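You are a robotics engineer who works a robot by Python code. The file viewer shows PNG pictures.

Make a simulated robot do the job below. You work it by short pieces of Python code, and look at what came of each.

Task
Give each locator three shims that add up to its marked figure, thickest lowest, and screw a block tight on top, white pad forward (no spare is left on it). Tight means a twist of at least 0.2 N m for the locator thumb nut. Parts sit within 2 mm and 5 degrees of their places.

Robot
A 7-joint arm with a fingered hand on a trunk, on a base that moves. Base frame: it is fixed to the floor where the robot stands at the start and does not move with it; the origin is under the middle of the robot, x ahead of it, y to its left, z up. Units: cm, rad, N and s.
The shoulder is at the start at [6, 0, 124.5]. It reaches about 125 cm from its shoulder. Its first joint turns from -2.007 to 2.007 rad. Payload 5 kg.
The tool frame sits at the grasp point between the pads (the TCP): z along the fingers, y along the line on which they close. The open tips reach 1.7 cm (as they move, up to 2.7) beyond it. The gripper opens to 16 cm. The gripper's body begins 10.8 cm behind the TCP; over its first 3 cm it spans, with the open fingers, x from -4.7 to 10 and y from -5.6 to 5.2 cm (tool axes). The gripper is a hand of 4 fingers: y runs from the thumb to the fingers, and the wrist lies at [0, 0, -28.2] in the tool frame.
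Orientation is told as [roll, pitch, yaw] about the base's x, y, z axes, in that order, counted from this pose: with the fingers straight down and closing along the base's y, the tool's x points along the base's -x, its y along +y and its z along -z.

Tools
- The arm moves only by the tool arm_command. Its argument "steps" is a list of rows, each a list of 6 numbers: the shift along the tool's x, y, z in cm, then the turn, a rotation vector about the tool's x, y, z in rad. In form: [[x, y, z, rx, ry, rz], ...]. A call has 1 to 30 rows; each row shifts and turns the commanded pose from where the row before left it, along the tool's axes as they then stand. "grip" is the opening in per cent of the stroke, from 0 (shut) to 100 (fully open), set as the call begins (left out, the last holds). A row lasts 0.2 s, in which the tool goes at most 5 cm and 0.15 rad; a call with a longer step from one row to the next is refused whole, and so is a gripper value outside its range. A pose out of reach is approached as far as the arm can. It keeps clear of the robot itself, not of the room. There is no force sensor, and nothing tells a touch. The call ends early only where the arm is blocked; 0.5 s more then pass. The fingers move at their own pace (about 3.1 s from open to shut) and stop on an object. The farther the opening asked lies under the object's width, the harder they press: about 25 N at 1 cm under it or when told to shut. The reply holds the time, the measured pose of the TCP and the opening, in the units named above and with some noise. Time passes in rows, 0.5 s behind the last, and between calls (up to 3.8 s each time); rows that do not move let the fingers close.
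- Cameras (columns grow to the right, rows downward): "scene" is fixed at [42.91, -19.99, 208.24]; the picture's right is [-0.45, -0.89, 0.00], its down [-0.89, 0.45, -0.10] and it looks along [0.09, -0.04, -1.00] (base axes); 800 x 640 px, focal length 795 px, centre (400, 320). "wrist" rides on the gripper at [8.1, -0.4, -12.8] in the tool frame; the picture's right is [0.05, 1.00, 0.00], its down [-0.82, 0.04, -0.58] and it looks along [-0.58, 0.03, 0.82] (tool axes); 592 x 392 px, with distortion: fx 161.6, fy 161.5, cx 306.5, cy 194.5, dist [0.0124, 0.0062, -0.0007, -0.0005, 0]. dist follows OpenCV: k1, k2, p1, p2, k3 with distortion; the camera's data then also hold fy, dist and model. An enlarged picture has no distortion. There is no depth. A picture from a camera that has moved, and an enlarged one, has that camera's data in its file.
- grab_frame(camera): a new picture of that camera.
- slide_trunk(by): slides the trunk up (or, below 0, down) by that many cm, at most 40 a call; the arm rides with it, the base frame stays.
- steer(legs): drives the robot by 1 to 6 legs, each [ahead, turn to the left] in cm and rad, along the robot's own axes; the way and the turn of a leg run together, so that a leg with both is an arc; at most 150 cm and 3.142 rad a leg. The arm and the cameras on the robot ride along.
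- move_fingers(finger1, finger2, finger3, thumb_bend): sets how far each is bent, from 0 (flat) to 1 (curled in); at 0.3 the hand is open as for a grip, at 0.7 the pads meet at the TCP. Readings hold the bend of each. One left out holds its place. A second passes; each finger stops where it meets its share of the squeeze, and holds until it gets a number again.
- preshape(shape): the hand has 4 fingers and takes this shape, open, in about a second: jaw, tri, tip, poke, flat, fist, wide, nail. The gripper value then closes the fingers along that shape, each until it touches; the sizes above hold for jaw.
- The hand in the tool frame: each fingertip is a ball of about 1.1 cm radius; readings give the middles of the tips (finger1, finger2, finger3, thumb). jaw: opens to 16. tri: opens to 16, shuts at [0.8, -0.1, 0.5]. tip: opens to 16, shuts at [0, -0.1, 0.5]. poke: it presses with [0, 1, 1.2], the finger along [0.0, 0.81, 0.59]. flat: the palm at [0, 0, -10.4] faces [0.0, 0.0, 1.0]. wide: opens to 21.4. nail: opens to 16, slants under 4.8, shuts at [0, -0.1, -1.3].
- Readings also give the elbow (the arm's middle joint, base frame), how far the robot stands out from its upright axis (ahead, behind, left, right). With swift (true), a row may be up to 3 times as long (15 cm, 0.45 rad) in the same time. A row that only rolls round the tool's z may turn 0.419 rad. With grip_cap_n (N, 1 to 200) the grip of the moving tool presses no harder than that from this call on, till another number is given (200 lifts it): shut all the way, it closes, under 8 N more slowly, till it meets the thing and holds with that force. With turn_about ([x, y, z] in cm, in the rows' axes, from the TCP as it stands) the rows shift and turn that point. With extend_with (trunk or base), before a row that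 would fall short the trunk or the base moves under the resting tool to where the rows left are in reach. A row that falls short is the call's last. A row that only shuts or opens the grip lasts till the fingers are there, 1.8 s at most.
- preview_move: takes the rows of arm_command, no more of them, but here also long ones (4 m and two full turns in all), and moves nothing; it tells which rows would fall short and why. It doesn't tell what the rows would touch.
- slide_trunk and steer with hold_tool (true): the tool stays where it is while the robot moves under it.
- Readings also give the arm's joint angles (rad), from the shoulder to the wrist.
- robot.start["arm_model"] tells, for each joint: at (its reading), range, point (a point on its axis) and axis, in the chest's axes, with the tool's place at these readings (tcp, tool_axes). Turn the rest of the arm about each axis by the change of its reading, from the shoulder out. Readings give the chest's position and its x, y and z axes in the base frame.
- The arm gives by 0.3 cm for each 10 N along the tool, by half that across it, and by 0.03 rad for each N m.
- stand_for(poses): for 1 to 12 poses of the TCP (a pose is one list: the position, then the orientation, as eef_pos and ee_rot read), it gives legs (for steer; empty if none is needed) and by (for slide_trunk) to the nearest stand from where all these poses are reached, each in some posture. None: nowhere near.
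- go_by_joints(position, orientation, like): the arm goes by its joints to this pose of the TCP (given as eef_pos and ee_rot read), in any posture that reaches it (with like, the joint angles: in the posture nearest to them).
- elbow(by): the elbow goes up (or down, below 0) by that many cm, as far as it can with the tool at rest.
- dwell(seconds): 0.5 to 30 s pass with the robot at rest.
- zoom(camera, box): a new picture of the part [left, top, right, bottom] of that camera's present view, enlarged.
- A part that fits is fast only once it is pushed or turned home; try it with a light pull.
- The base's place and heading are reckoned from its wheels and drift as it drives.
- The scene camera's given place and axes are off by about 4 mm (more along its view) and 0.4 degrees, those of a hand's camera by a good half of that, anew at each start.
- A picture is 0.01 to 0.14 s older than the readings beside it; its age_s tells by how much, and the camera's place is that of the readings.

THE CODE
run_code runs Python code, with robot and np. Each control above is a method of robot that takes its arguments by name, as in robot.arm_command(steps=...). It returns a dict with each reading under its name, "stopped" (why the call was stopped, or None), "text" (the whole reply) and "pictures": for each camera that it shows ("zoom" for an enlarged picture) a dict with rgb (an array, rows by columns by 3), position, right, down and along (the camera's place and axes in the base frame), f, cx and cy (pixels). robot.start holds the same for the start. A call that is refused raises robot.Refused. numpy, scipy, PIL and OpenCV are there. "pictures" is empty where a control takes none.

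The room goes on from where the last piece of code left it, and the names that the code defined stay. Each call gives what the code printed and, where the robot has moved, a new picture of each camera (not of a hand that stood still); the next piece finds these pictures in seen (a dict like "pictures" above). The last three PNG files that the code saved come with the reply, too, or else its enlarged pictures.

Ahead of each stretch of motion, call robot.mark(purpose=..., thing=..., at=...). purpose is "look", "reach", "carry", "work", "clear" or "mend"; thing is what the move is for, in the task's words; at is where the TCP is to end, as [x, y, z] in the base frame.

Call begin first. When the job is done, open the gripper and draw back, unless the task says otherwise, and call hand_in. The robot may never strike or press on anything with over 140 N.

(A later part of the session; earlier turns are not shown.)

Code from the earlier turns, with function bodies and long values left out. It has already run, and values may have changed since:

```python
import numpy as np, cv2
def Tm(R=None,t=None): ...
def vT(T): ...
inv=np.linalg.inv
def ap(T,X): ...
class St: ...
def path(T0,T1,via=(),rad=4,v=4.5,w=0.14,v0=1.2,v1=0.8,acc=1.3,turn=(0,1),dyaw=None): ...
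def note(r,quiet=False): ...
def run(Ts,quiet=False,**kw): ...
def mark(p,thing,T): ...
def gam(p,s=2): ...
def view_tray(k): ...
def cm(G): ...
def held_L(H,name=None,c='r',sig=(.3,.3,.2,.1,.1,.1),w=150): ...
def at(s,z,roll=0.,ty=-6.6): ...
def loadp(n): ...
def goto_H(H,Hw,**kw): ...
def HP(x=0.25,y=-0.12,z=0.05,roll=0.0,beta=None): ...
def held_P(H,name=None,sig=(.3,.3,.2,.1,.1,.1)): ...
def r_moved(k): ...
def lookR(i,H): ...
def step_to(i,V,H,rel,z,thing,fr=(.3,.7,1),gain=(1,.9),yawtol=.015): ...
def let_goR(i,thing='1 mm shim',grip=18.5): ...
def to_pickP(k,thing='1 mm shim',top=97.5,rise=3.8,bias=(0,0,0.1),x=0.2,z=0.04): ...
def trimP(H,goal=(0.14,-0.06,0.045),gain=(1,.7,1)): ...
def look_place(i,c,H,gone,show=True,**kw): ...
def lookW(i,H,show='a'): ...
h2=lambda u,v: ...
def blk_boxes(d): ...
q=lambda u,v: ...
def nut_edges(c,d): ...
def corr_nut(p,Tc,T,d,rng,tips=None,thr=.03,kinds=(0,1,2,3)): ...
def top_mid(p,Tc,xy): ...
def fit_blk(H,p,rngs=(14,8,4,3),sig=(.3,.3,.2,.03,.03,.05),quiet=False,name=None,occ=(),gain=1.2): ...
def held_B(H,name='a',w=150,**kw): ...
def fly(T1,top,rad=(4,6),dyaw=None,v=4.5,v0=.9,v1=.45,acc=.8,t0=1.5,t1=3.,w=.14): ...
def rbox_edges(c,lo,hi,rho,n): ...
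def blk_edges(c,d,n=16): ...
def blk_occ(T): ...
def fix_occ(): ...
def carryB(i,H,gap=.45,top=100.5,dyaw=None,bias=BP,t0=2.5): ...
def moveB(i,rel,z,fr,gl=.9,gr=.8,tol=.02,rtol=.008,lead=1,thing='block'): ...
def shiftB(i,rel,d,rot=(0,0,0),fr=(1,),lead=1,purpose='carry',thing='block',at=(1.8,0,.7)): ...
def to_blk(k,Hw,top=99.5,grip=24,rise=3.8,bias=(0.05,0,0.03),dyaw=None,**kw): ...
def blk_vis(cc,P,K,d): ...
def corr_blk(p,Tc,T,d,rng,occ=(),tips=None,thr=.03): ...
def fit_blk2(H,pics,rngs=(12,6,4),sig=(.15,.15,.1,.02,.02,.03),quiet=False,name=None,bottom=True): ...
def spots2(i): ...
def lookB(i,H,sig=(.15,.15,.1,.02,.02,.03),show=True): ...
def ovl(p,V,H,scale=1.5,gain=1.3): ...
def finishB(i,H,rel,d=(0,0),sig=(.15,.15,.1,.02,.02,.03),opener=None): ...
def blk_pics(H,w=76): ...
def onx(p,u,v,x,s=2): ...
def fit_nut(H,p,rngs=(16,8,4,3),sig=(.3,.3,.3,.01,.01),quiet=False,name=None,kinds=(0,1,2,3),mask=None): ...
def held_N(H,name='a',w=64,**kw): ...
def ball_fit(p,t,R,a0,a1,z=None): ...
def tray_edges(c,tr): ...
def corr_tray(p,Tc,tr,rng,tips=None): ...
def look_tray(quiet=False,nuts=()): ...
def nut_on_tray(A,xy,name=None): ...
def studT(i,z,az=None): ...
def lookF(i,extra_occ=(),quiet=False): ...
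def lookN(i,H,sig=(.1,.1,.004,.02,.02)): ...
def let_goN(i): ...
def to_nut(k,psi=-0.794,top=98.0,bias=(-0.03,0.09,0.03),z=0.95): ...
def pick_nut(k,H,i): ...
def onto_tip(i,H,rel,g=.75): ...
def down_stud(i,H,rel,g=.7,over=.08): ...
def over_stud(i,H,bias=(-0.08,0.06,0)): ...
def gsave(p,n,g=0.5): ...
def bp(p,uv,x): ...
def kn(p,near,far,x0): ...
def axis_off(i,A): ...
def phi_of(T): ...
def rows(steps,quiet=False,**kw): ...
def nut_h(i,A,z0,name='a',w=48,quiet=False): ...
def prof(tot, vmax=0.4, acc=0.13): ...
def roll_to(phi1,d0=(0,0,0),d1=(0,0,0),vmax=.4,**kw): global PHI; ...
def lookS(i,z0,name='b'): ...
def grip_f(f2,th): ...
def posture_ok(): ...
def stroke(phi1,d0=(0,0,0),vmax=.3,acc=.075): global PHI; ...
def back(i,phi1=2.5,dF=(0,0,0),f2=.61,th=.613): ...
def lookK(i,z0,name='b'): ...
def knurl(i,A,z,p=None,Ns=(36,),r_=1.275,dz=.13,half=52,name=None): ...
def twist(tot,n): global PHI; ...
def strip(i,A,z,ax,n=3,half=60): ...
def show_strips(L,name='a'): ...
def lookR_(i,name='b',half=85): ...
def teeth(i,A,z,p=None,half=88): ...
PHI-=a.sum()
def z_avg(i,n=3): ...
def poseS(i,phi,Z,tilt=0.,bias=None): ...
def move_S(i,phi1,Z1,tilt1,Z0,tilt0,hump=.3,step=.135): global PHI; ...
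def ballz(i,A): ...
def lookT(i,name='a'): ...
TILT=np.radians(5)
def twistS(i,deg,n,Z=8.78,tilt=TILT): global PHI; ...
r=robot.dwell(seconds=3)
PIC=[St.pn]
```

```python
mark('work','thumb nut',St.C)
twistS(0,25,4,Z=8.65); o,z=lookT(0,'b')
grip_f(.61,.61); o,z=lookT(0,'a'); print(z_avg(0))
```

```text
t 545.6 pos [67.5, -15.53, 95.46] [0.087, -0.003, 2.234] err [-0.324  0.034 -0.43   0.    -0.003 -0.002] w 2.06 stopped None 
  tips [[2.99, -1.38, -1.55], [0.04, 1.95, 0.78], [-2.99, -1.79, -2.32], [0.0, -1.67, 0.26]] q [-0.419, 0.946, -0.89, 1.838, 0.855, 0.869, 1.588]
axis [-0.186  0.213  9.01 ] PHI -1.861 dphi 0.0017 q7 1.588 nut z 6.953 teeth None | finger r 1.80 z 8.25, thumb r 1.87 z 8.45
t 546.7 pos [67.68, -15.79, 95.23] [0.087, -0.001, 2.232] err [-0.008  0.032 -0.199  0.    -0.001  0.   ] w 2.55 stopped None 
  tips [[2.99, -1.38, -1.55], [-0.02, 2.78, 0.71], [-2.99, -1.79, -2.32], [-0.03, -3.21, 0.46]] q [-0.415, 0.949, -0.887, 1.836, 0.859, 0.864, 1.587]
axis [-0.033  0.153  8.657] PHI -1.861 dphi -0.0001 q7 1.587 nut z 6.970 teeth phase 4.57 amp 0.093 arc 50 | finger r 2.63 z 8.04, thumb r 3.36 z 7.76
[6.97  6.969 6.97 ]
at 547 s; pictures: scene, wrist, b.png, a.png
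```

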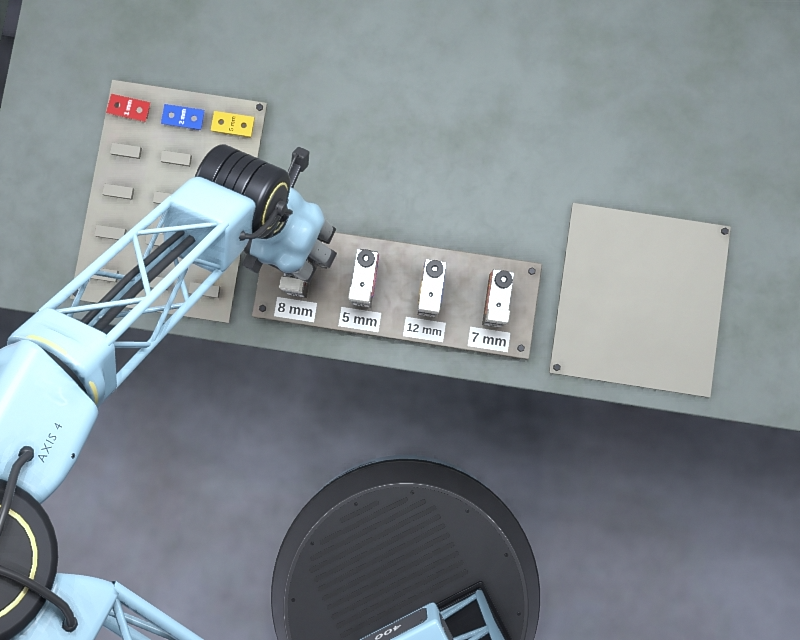

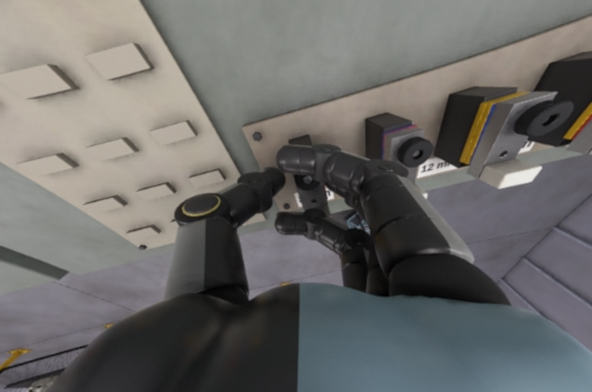

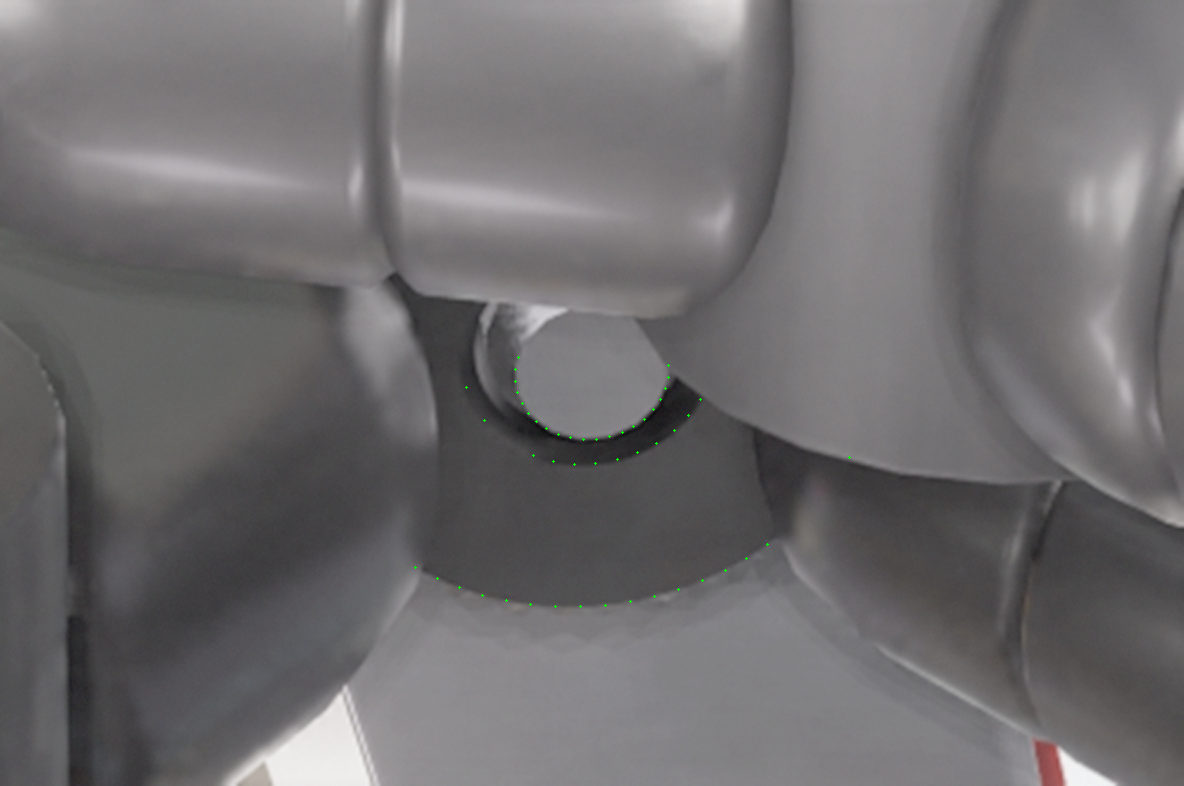

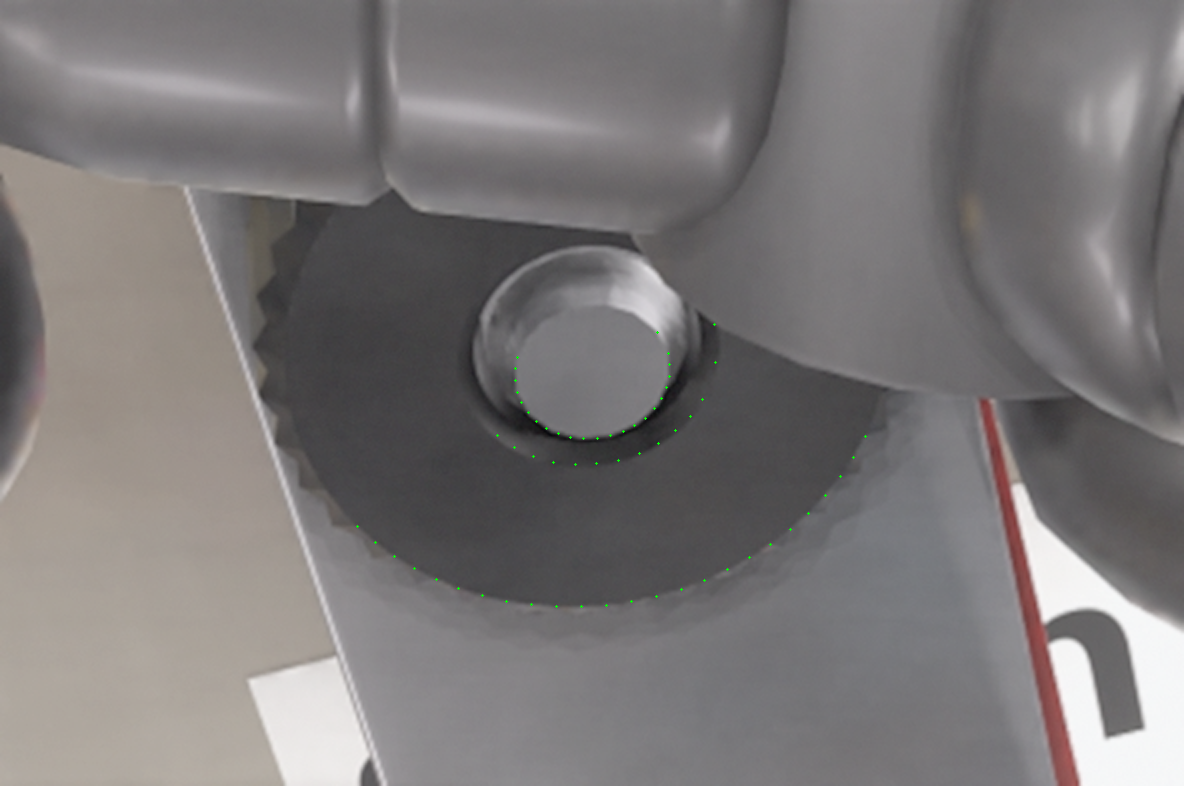

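```python
mark('mend','thumb nut',poseS(0,-1.57,8.95,TILT))
move_S(0,-1.57,8.95,TILT,8.65,TILT,hump=0); o,z=lookT(0,None)
grip_f(.665,.655); o,z=lookT(0,'b')
```

```text
t 548.0 pos [67.5, -15.71, 95.25] [0.088, -0.003, 2.525] err [-0.199  0.06   0.085 -0.001 -0.003 -0.002] w 2.55 stopped None 
  tips [[2.99, -1.38, -1.55], [-0.02, 2.78, 0.71], [-2.99, -1.79, -2.32], [0.1, -3.13, 0.4]] q [-0.389, 0.906, -0.829, 1.854, 0.798, 0.798, 1.339]
axis [-0.03   0.091  8.867] PHI -1.570 dphi 0.0003 q7 1.339 nut z 6.969 teeth phase 4.96 amp 0.053 arc 24 | finger r 2.67 z 8.25, thumb r 3.24 z 8.04
t 549.3 pos [67.43, -15.83, 95.38] [0.089, -0.003, 2.522] err [-0.186  0.209 -0.033 -0.002 -0.003  0.001] w 2.22 stopped None 
  tips [[2.99, -1.38, -1.55], [-0.02, 2.05, 0.67], [-2.99, -1.79, -2.32], [-0.07, -2.34, 0.39]] q [-0.391, 0.908, -0.831, 1.854, 0.798, 0.799, 1.34]
axis [-0.049 -0.018  8.787] PHI -1.570 dphi -0.0013 q7 1.340 nut z 6.947 teeth None | finger r 2.05 z 8.15, thumb r 2.35 z 8.03
at 549 s; pictures: scene, wrist, b.png
```

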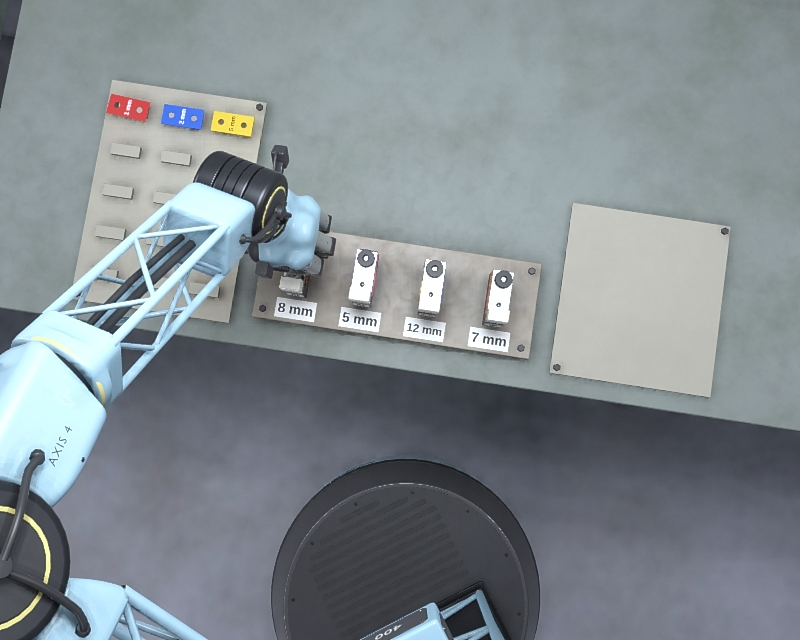

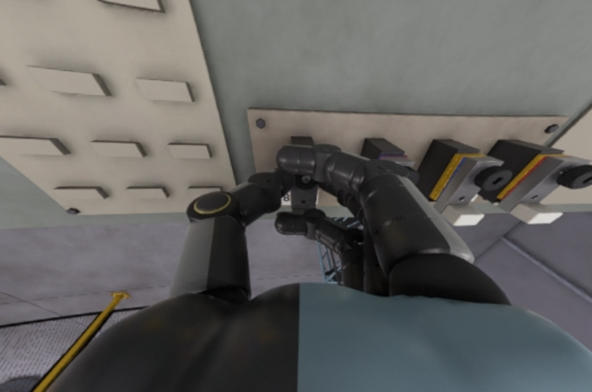

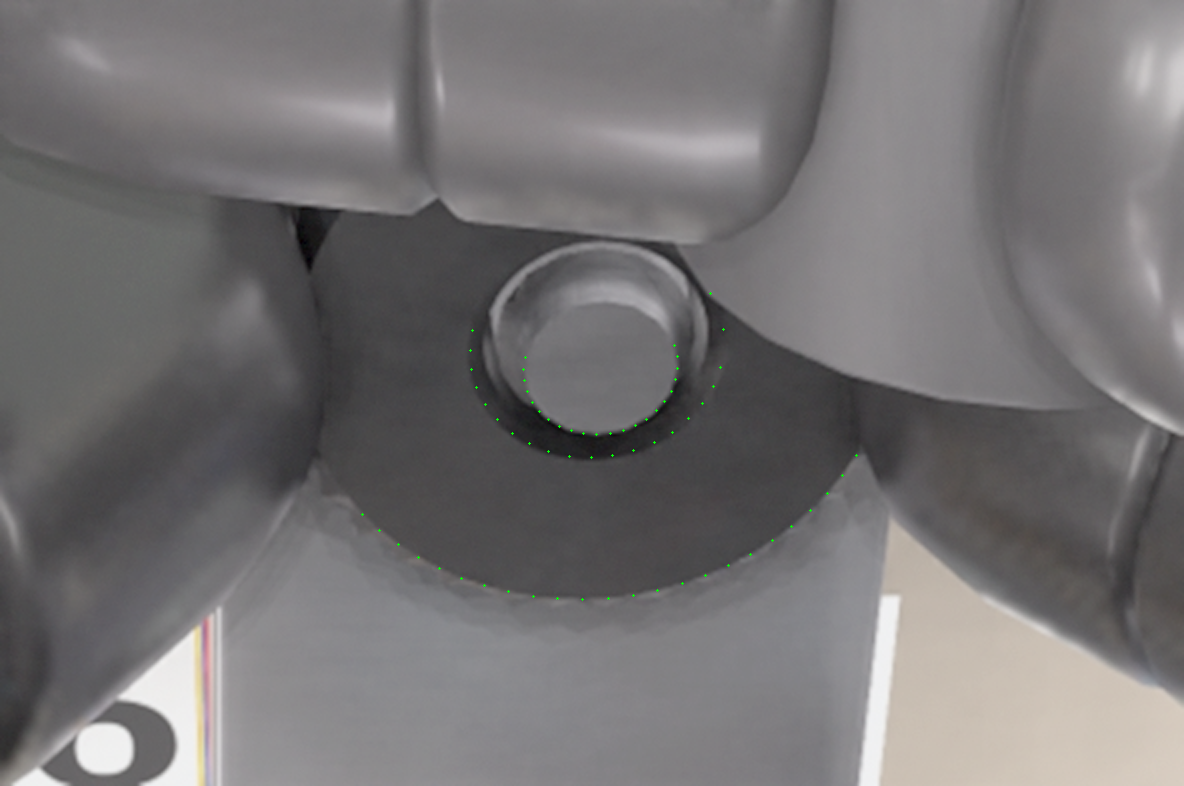

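```python
mark('work','thumb nut',St.C)
grip_f(.615,.615); o,z=lookT(0,None)
d=St.C[:3,:3].T@np.array([0,0,8.78-o[2]])
rows([[*d,0,0,-.13],[0,0,0,0,0,-.17],[0,0,0,0,0,-.09]],grip_cap_n=16); PHI+=.39; o,z=lookT(0,None); print(z_avg(0))
grip_f(.70,.685); o,z=lookT(0,'b')
```

```text
t 550.3 pos [67.59, -15.71, 95.41] [0.087, -0.003, 2.526] err [-0.126  0.022 -0.079  0.    -0.003 -0.003] w 2.53 stopped None 
  tips [[2.99, -1.38, -1.55], [0.02, 2.92, 0.7], [-2.99, -1.79, -2.32], [-0.02, -3.27, 0.41]] q [-0.391, 0.906, -0.831, 1.854, 0.798, 0.799, 1.34]
axis [-0.047  0.146  8.898] PHI -1.570 dphi -0.0013 q7 1.340 nut z 6.970 teeth phase 5.05 amp 0.030 arc 22 | finger r 2.76 z 8.30, thumb r 3.44 z 8.05
t 551.4 pos [67.66, -15.77, 95.16] [0.085, -0.033, 2.914] err [-0.038  0.005  0.053 -0.004  0.    -0.002] w 2.52 stopped None 
  tips [[2.99, -1.38, -1.55], [0.02, 2.92, 0.7], [-2.99, -1.79, -2.32], [0.0, -3.07, 0.45]] q [-0.344, 0.869, -0.757, 1.855, 0.723, 0.754, 1.005]
axis [0.026 0.084 8.754] PHI -1.180 dphi 0.0008 q7 1.005 nut z 6.980 teeth phase 5.03 amp 0.252 arc 55 | finger r 2.84 z 8.14, thumb r 3.15 z 7.90
[6.98  6.981 6.98 ]
t 552.8 pos [67.57, -15.65, 95.56] [0.081, -0.03, 2.91] err [-0.167 -0.06  -0.349 -0.     0.003  0.002] w 2.13 stopped None 
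  tips [[2.99, -1.38, -1.55], [0.02, 2.06, 0.79], [-2.99, -1.79, -2.32], [0.02, -1.63, 0.46]] q [-0.347, 0.866, -0.761, 1.855, 0.721, 0.757, 1.009]
axis [-0.068  0.227  9.01 ] PHI -1.180 dphi -0.0013 q7 1.009 nut z 6.960 teeth phase 5.13 amp 0.144 arc 24 | finger r 1.82 z 8.24, thumb r 1.89 z 8.26
at 553 s; pictures: scene, wrist, b.png
```

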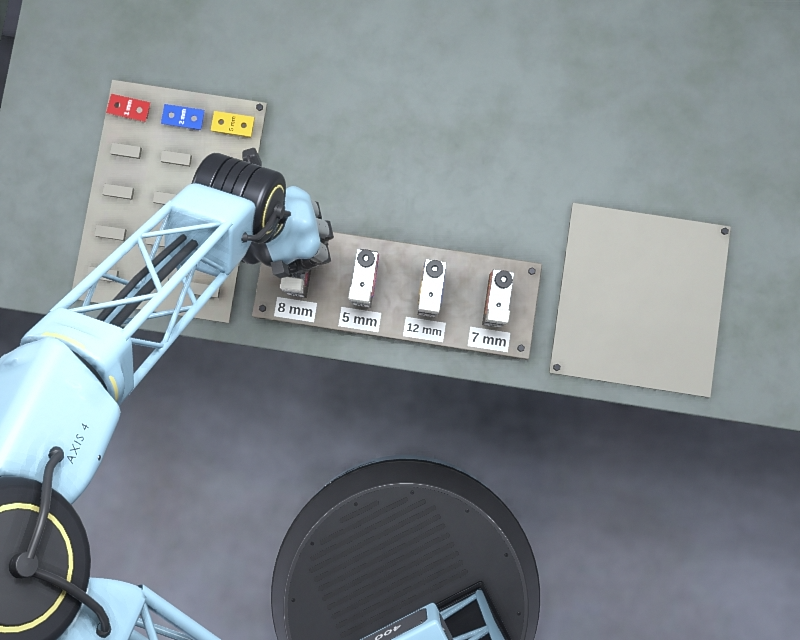

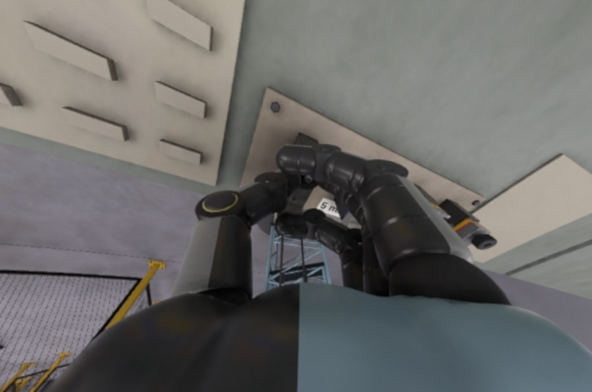

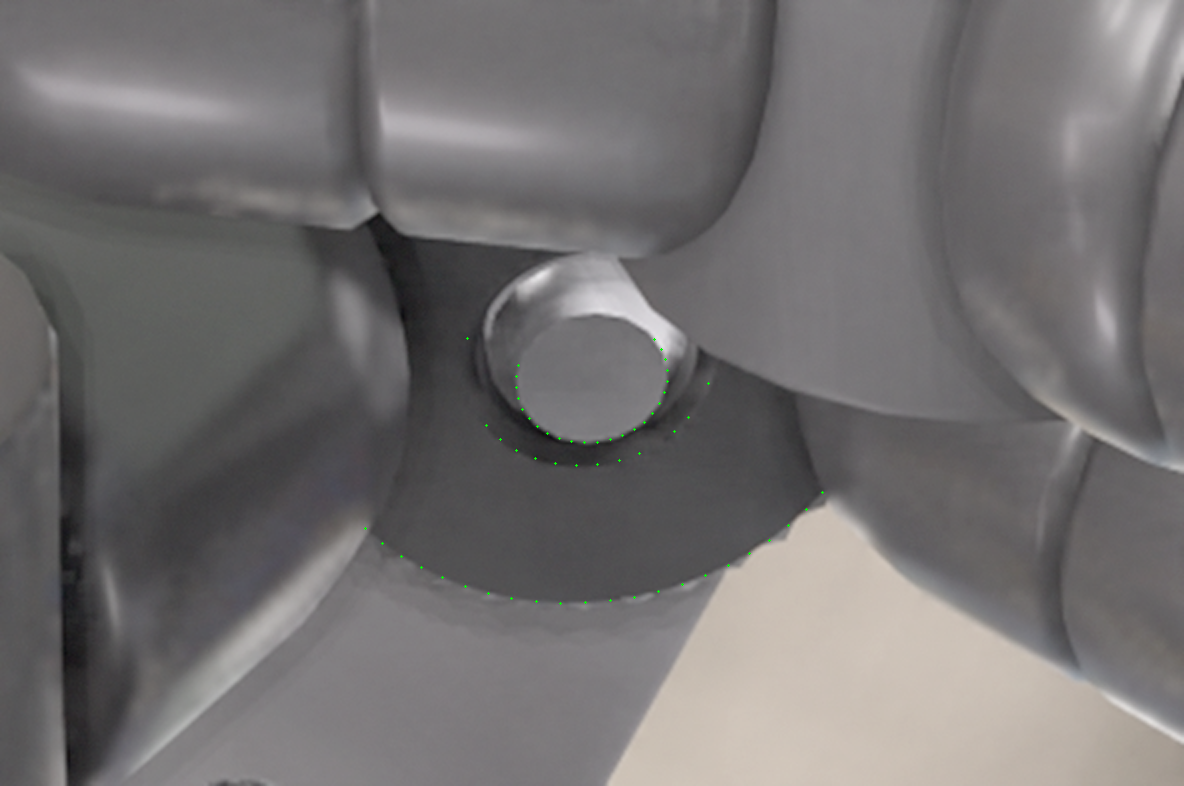

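```python
mark('work','thumb nut',St.C)
rows([[0,0,0,0,0,.39],[0,0,0,0,0,.39]]); PHI-=.78; o,z=lookT(0,'b')
grip_f(.615,.615); o,z=lookT(0,'a'); print(z_avg(0))
```

```text
t 553.7 pos [67.7, -15.79, 95.73] [0.081, 0.035, 2.132] err [ 0.033  0.053 -0.515 -0.     0.002  0.003] w 2.25 stopped None 
  tips [[2.99, -1.38, -1.55], [0.02, 2.06, 0.79], [-2.99, -1.79, -2.32], [0.02, -2.03, 0.51]] q [-0.44, 0.948, -0.911, 1.854, 0.878, 0.845, 1.676]
axis [0.055 0.074 9.173] PHI -1.960 dphi -0.0044 q7 1.676 nut z 6.959 teeth None | finger r 1.97 z 8.40, thumb r 2.13 z 8.35
t 555.0 pos [67.63, -15.93, 95.33] [0.086, 0.035, 2.13] err [ 0.101  0.154 -0.103 -0.005  0.001  0.005] w 2.54 stopped None 
  tips [[2.99, -1.38, -1.55], [0.0, 2.83, 0.69], [-2.99, -1.79, -2.32], [0.02, -3.09, 0.43]] q [-0.438, 0.951, -0.908, 1.854, 0.881, 0.843, 1.677]
axis [0.083 0.029 8.81 ] PHI -1.960 dphi -0.0075 q7 1.677 nut z 6.971 teeth phase 4.86 amp 0.231 arc 34 | finger r 2.76 z 8.20, thumb r 3.17 z 7.97
[6.97  6.97  6.971]
at 555 s; pictures: scene, wrist, b.png, a.png
```

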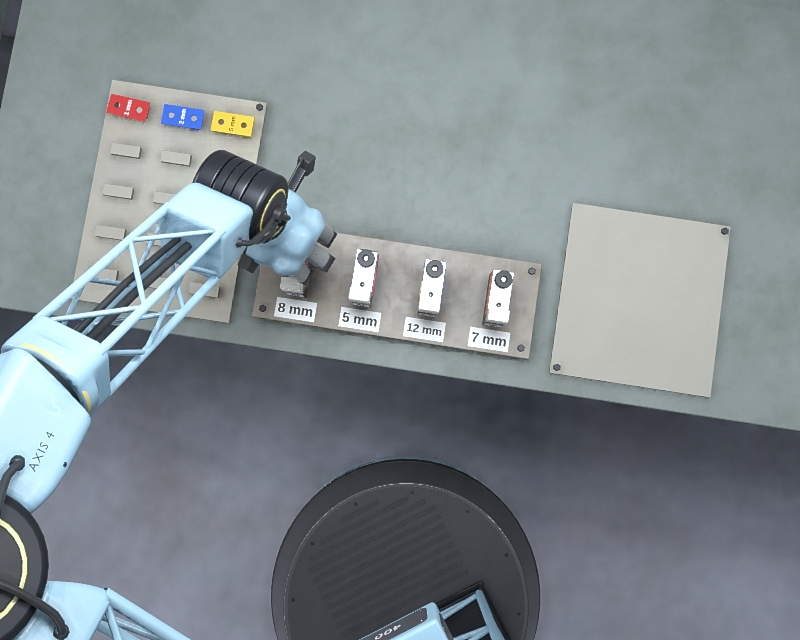

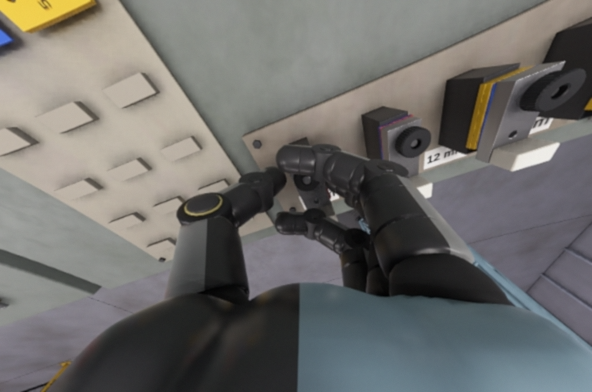

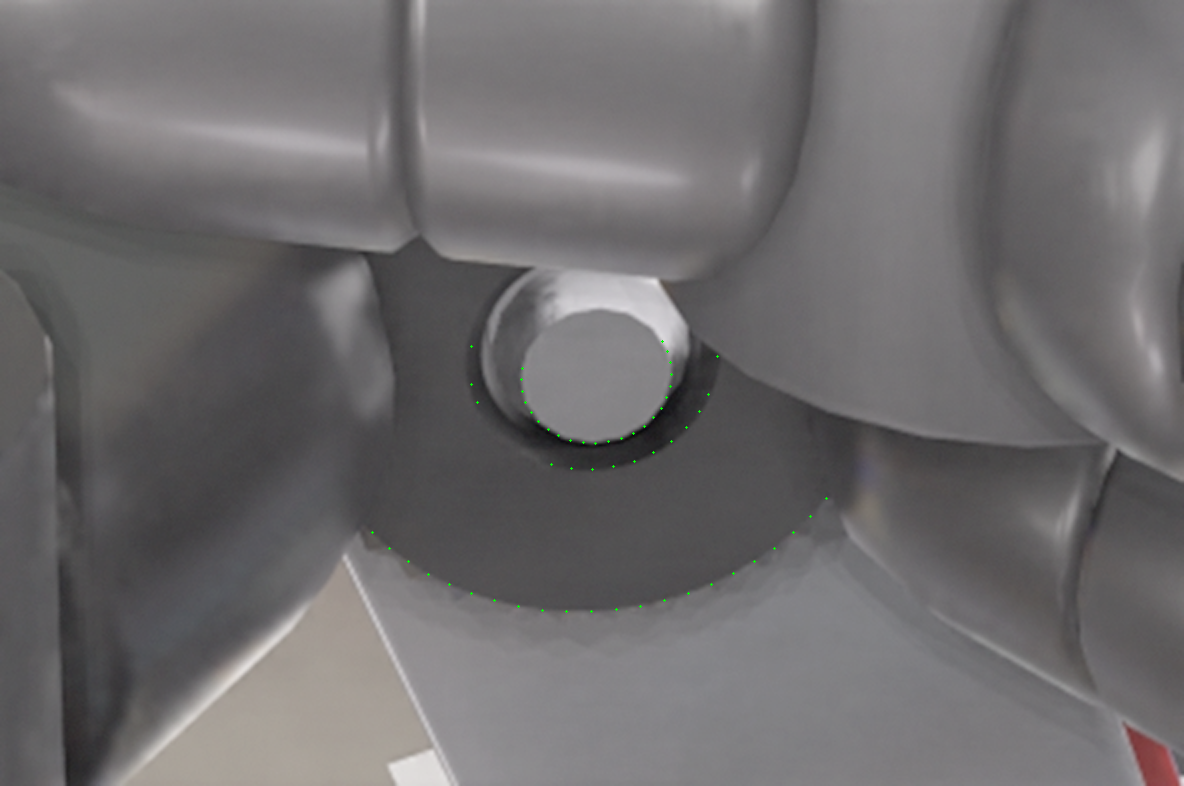

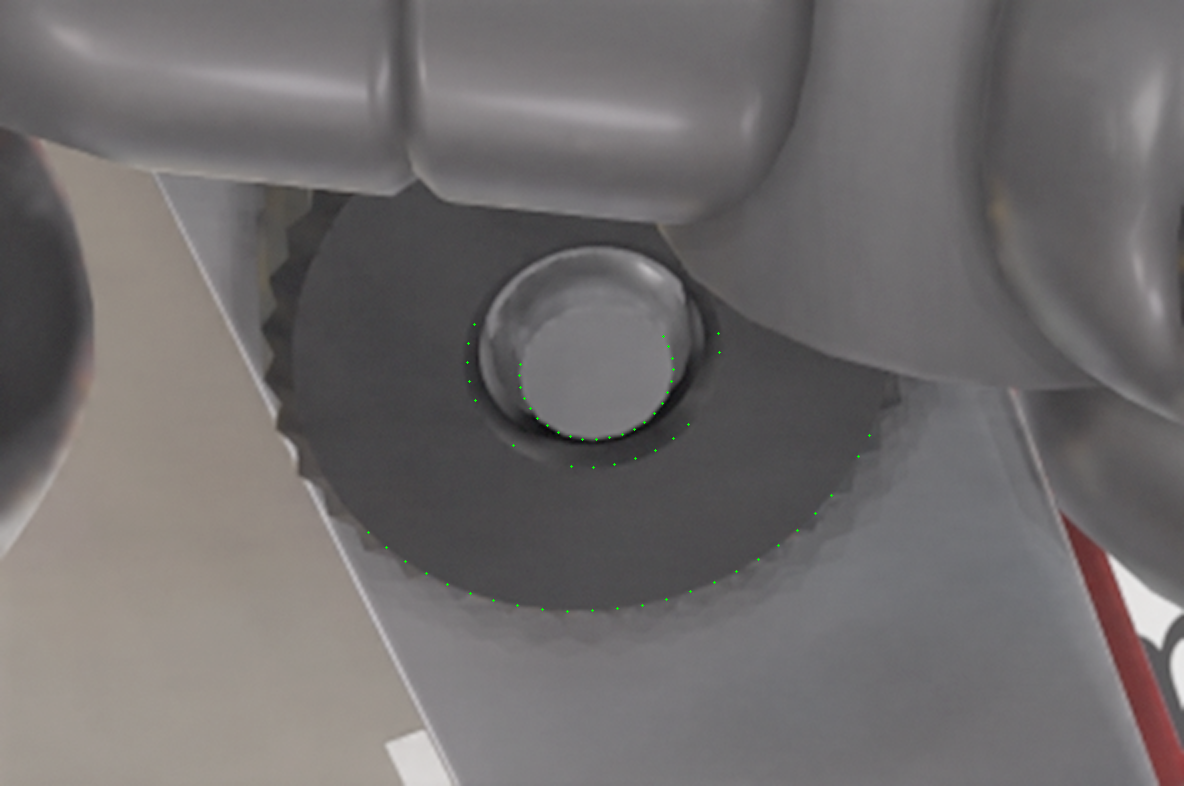

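```python
TL2=np.radians(3.5)
Tn_=poseS(0,-1.57,9.06,TL2); mark('work','thumb nut',Tn_)
run(path(St.C,Tn_,v=1,w=.13,v0=.5,v1=.5),grip_cap_n=200); PHI=-1.57
def give(i):
    V=lookF(i,quiet=True); A=V['A']; z=nut_h(i,A,6.97,'a',quiet=True); e=(inv(St.C)@A)[:3,3]
    q=ap(inv(studT(i,0))@A,np.array(St.tips)[[1,3]]+[-.06,-.05,.15])
    print('act-cmd (tool)',e.round(3),'yaw %.4f'%vT(inv(St.C)@A)[5],'thumb F',q[1].round(2),'finger F',q[0].round(2),'teeth',teeth(i,A,z)); return e,q
e0,q0=give(0)
grip_f(.575,.70); e1,q1=give(0); print('push',(e1-e0).round(3))
```

```text
t 556.3 pos [67.78, -15.74, 95.55] [0.063, 0.004, 2.524] err [ 0.047 -0.085 -0.116 -0.002  0.004 -0.   ] w 2.55 stopped None 
  tips [[2.99, -1.38, -1.55], [0.0, 2.83, 0.69], [-2.99, -1.79, -2.32], [-0.01, -3.1, 0.4]] q [-0.377, 0.894, -0.822, 1.864, 0.826, 0.789, 1.307]
act-cmd (tool) [ 0.064 -0.135 -0.009] yaw 0.0008 thumb F [0.04 3.29 8.32] finger F [ 0.05 -2.65  8.4 ] teeth None
t 557.6 pos [68.04, -15.05, 95.49] [0.056, 0.004, 2.526] err [-0.141 -0.8   -0.099  0.005  0.004 -0.002] w 2.15 stopped None 
  tips [[2.99, -1.38, -1.55], [0.0, 3.69, 0.73], [-2.99, -1.79, -2.32], [-0.01, -1.23, 0.47]] q [-0.38, 0.894, -0.817, 1.861, 0.831, 0.791, 1.309]
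act-cmd (tool) [ 0.001 -0.885 -0.021] yaw -0.0007 thumb F [-0.03  2.17  8.34] finger F [-0.01 -2.75  8.35] teeth None
push [-0.064 -0.75  -0.011]
at 558 s; pictures: scene, wrist, a.png
```

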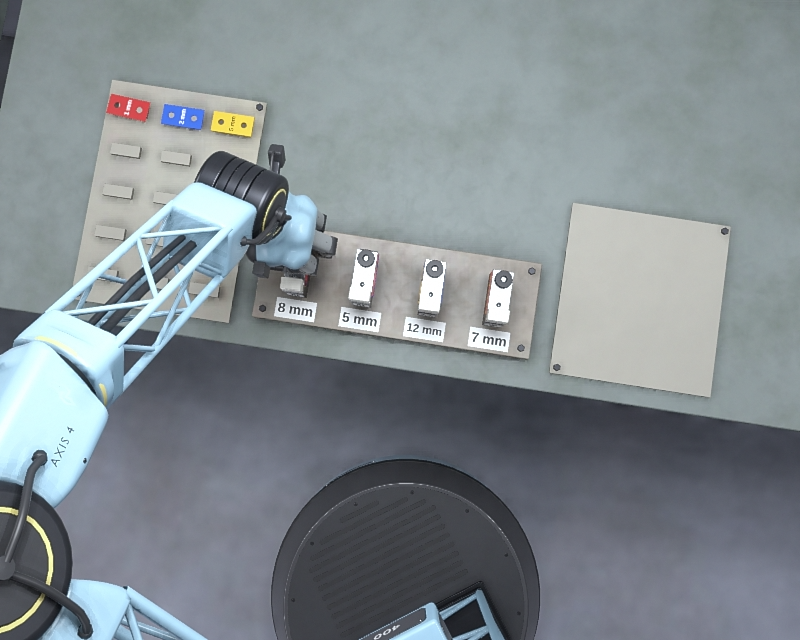

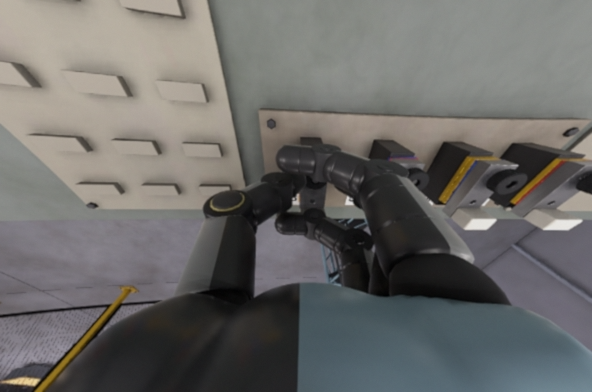

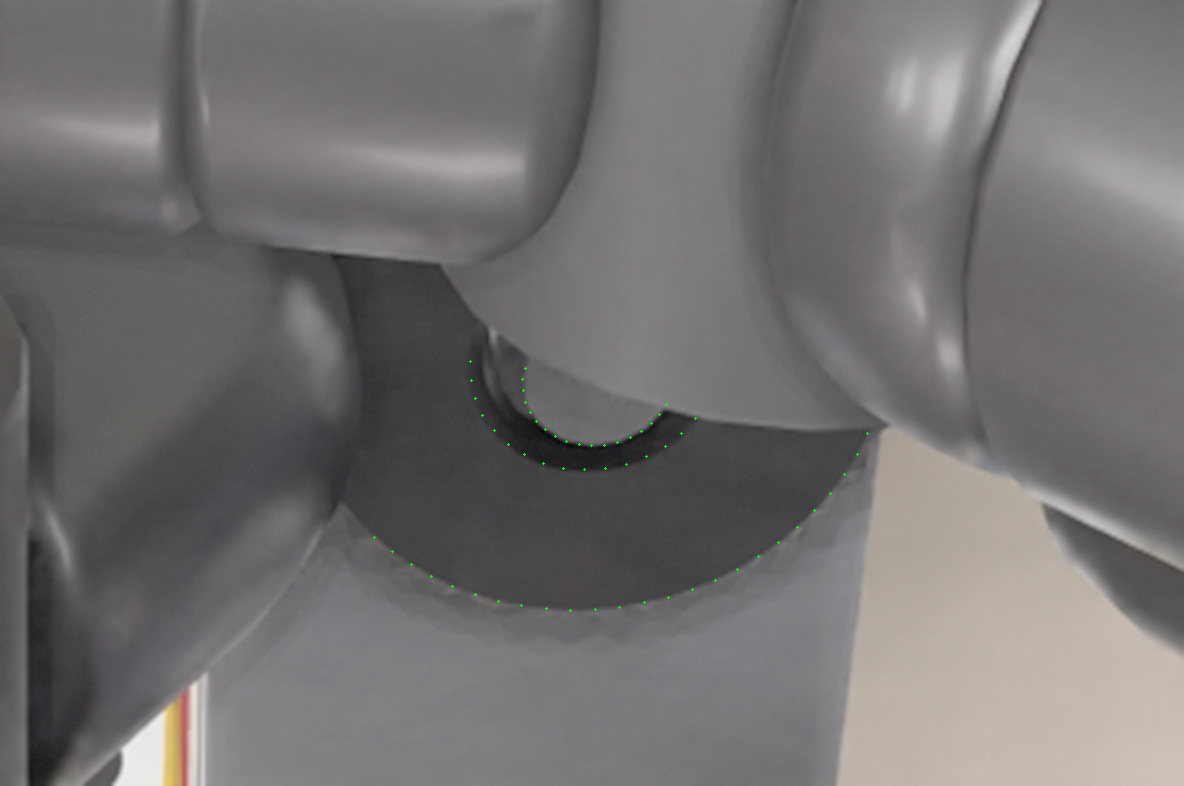

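```python
mark('work','thumb nut',St.C@Tm(t=[.45,0,0]))
rows([[.15,0,0,0,0,0]]*3); e2,q2=give(0); print('give',(e2-e0).round(3))
```

```text
t 558.8 pos [68.25, -15.34, 96.12] [0.051, 0.002, 2.526] err [-0.252 -0.647 -0.721  0.01   0.002 -0.003] w 2.2 stopped None 
  tips [[2.99, -1.38, -1.55], [0.0, 3.69, 0.73], [-2.99, -1.79, -2.32], [-0.01, -1.23, 0.47]] q [-0.375, 0.892, -0.82, 1.852, 0.826, 0.801, 1.312]
act-cmd (tool) [-0.113 -0.677 -0.459] yaw 0.0013 thumb F [0.31 2.   8.8 ] finger F [ 0.32 -2.93  8.79] teeth None
give [-0.178 -0.542 -0.449]
at 559 s; pictures: scene, wrist, a.png
```

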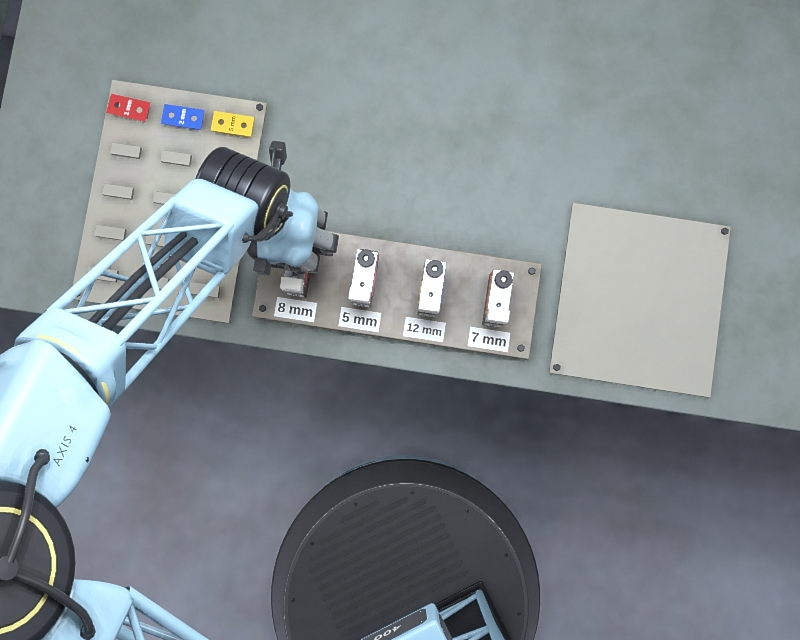

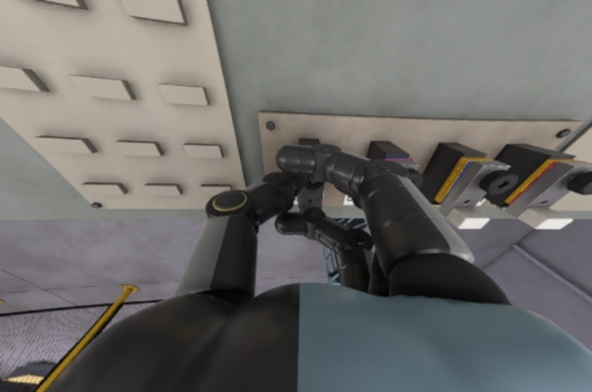

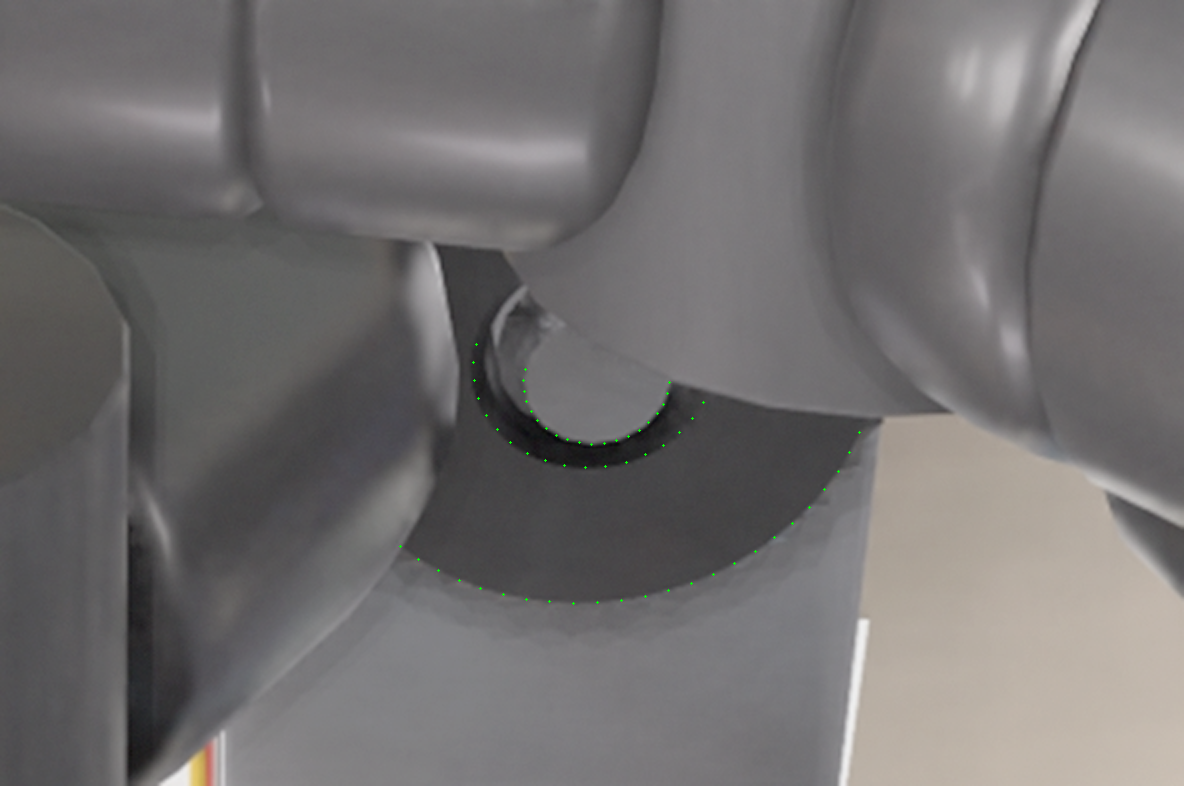

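```python
r=robot.dwell(seconds=1); St.r=r; note(r); e3,q3=give(0); print('give',(e3-e0).round(3))
```

```text
t 559.8 pos [68.29, -15.54, 95.95] [0.057, 0.005, 2.524] err [-0.104 -0.518 -0.543  0.004  0.005 -0.   ] w 2.18 stopped None 
  tips [[2.99, -1.38, -1.55], [0.0, 3.69, 0.73], [-2.99, -1.79, -2.32], [-0.02, -1.2, 0.5]] q [-0.374, 0.894, -0.82, 1.852, 0.826, 0.799, 1.312]
act-cmd (tool) [-0.014 -0.5   -0.427] yaw 0.0023 thumb F [0.4  1.78 8.74] finger F [ 0.42 -3.11  8.77] teeth phase 5.36 amp 0.103 arc 22
give [-0.079 -0.365 -0.417]
at 560 s; pictures: scene, wrist, a.png
```

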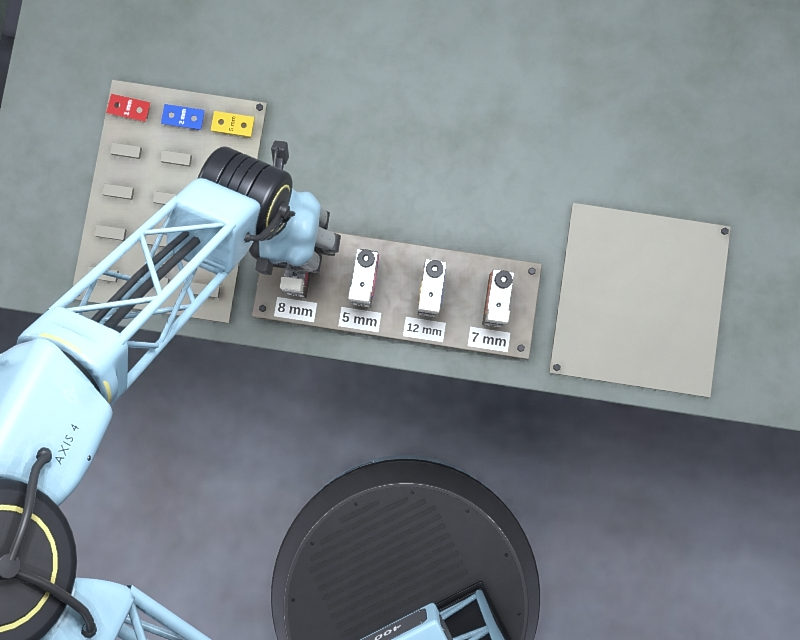

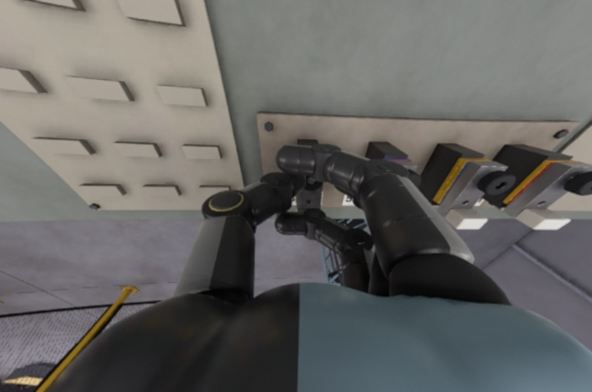

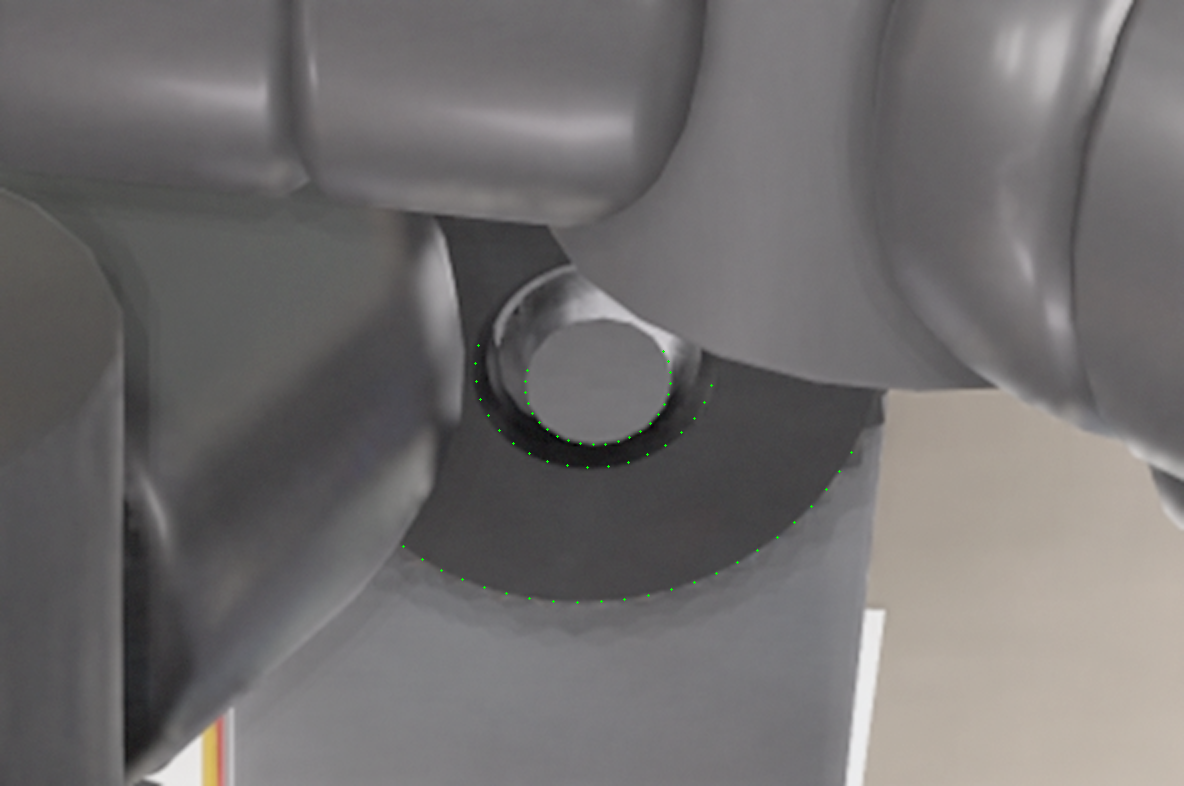

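```python
mark('work','thumb nut',poseS(0,-1.15,9.3,TL2))
grip_f(.61,.60)
move_S(0,-1.15,9.3,TL2,9.06,TL2,hump=0); o,z=lookT(0,None); print(z_avg(0))
e0,q0=give(0)
grip_f(.70,.69); e1,q1=give(0); print('give',(e1-e0).round(3))
```

```text
t 560.9 pos [68.08, -16.19, 95.62] [0.062, 0.002, 2.521] err [ 0.102  0.112 -0.174 -0.001  0.002  0.002] w 2.61 stopped None 
  tips [[2.99, -1.38, -1.55], [0.03, 2.96, 0.7], [-2.99, -1.79, -2.32], [0.11, -3.34, 0.38]] q [-0.372, 0.899, -0.822, 1.854, 0.824, 0.794, 1.311]
t 562.2 pos [67.64, -15.69, 95.92] [0.065, 0.0, 2.941] err [-0.068 -0.048 -0.244 -0.004 -0.     0.002] w 2.61 stopped None 
  tips [[2.99, -1.38, -1.55], [0.03, 2.96, 0.7], [-2.99, -1.79, -2.32], [-0.02, -3.23, 0.42]] q [-0.325, 0.836, -0.73, 1.881, 0.731, 0.712, 0.96]
axis [0.012 0.27  9.393] PHI -1.150 dphi -0.0038 q7 0.960 nut z 6.972 teeth phase 5.46 amp 0.217 arc 40 | finger r 2.71 z 8.73, thumb r 3.49 z 8.61
[6.973 6.972 6.973]
act-cmd (tool) [ 0.117 -0.201 -0.103] yaw 0.0038 thumb F [-1.33  3.23  8.61] finger F [ 1.23 -2.41  8.73] teeth phase 5.50 amp 0.212 arc 40
t 563.5 pos [67.78, -15.36, 96.17] [0.06, 0.0, 2.938] err [ 0.004 -0.383 -0.515  0.001 -0.     0.005] w 2.1 stopped None 
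  tips [[2.99, -1.38, -1.55], [0.01, 2.21, 1.02], [-2.99, -1.79, -2.32], [0.0, -0.83, 0.19]] q [-0.333, 0.836, -0.74, 1.88, 0.742, 0.721, 0.956]
act-cmd (tool) [ 0.14  -0.348 -0.395] yaw 0.0062 thumb F [-0.39  1.22  9.28] finger F [ 0.86 -1.6   8.64] teeth phase 5.09 amp 0.170 arc 19
give [ 0.023 -0.146 -0.292]
at 564 s; pictures: scene, wrist, a.png
```

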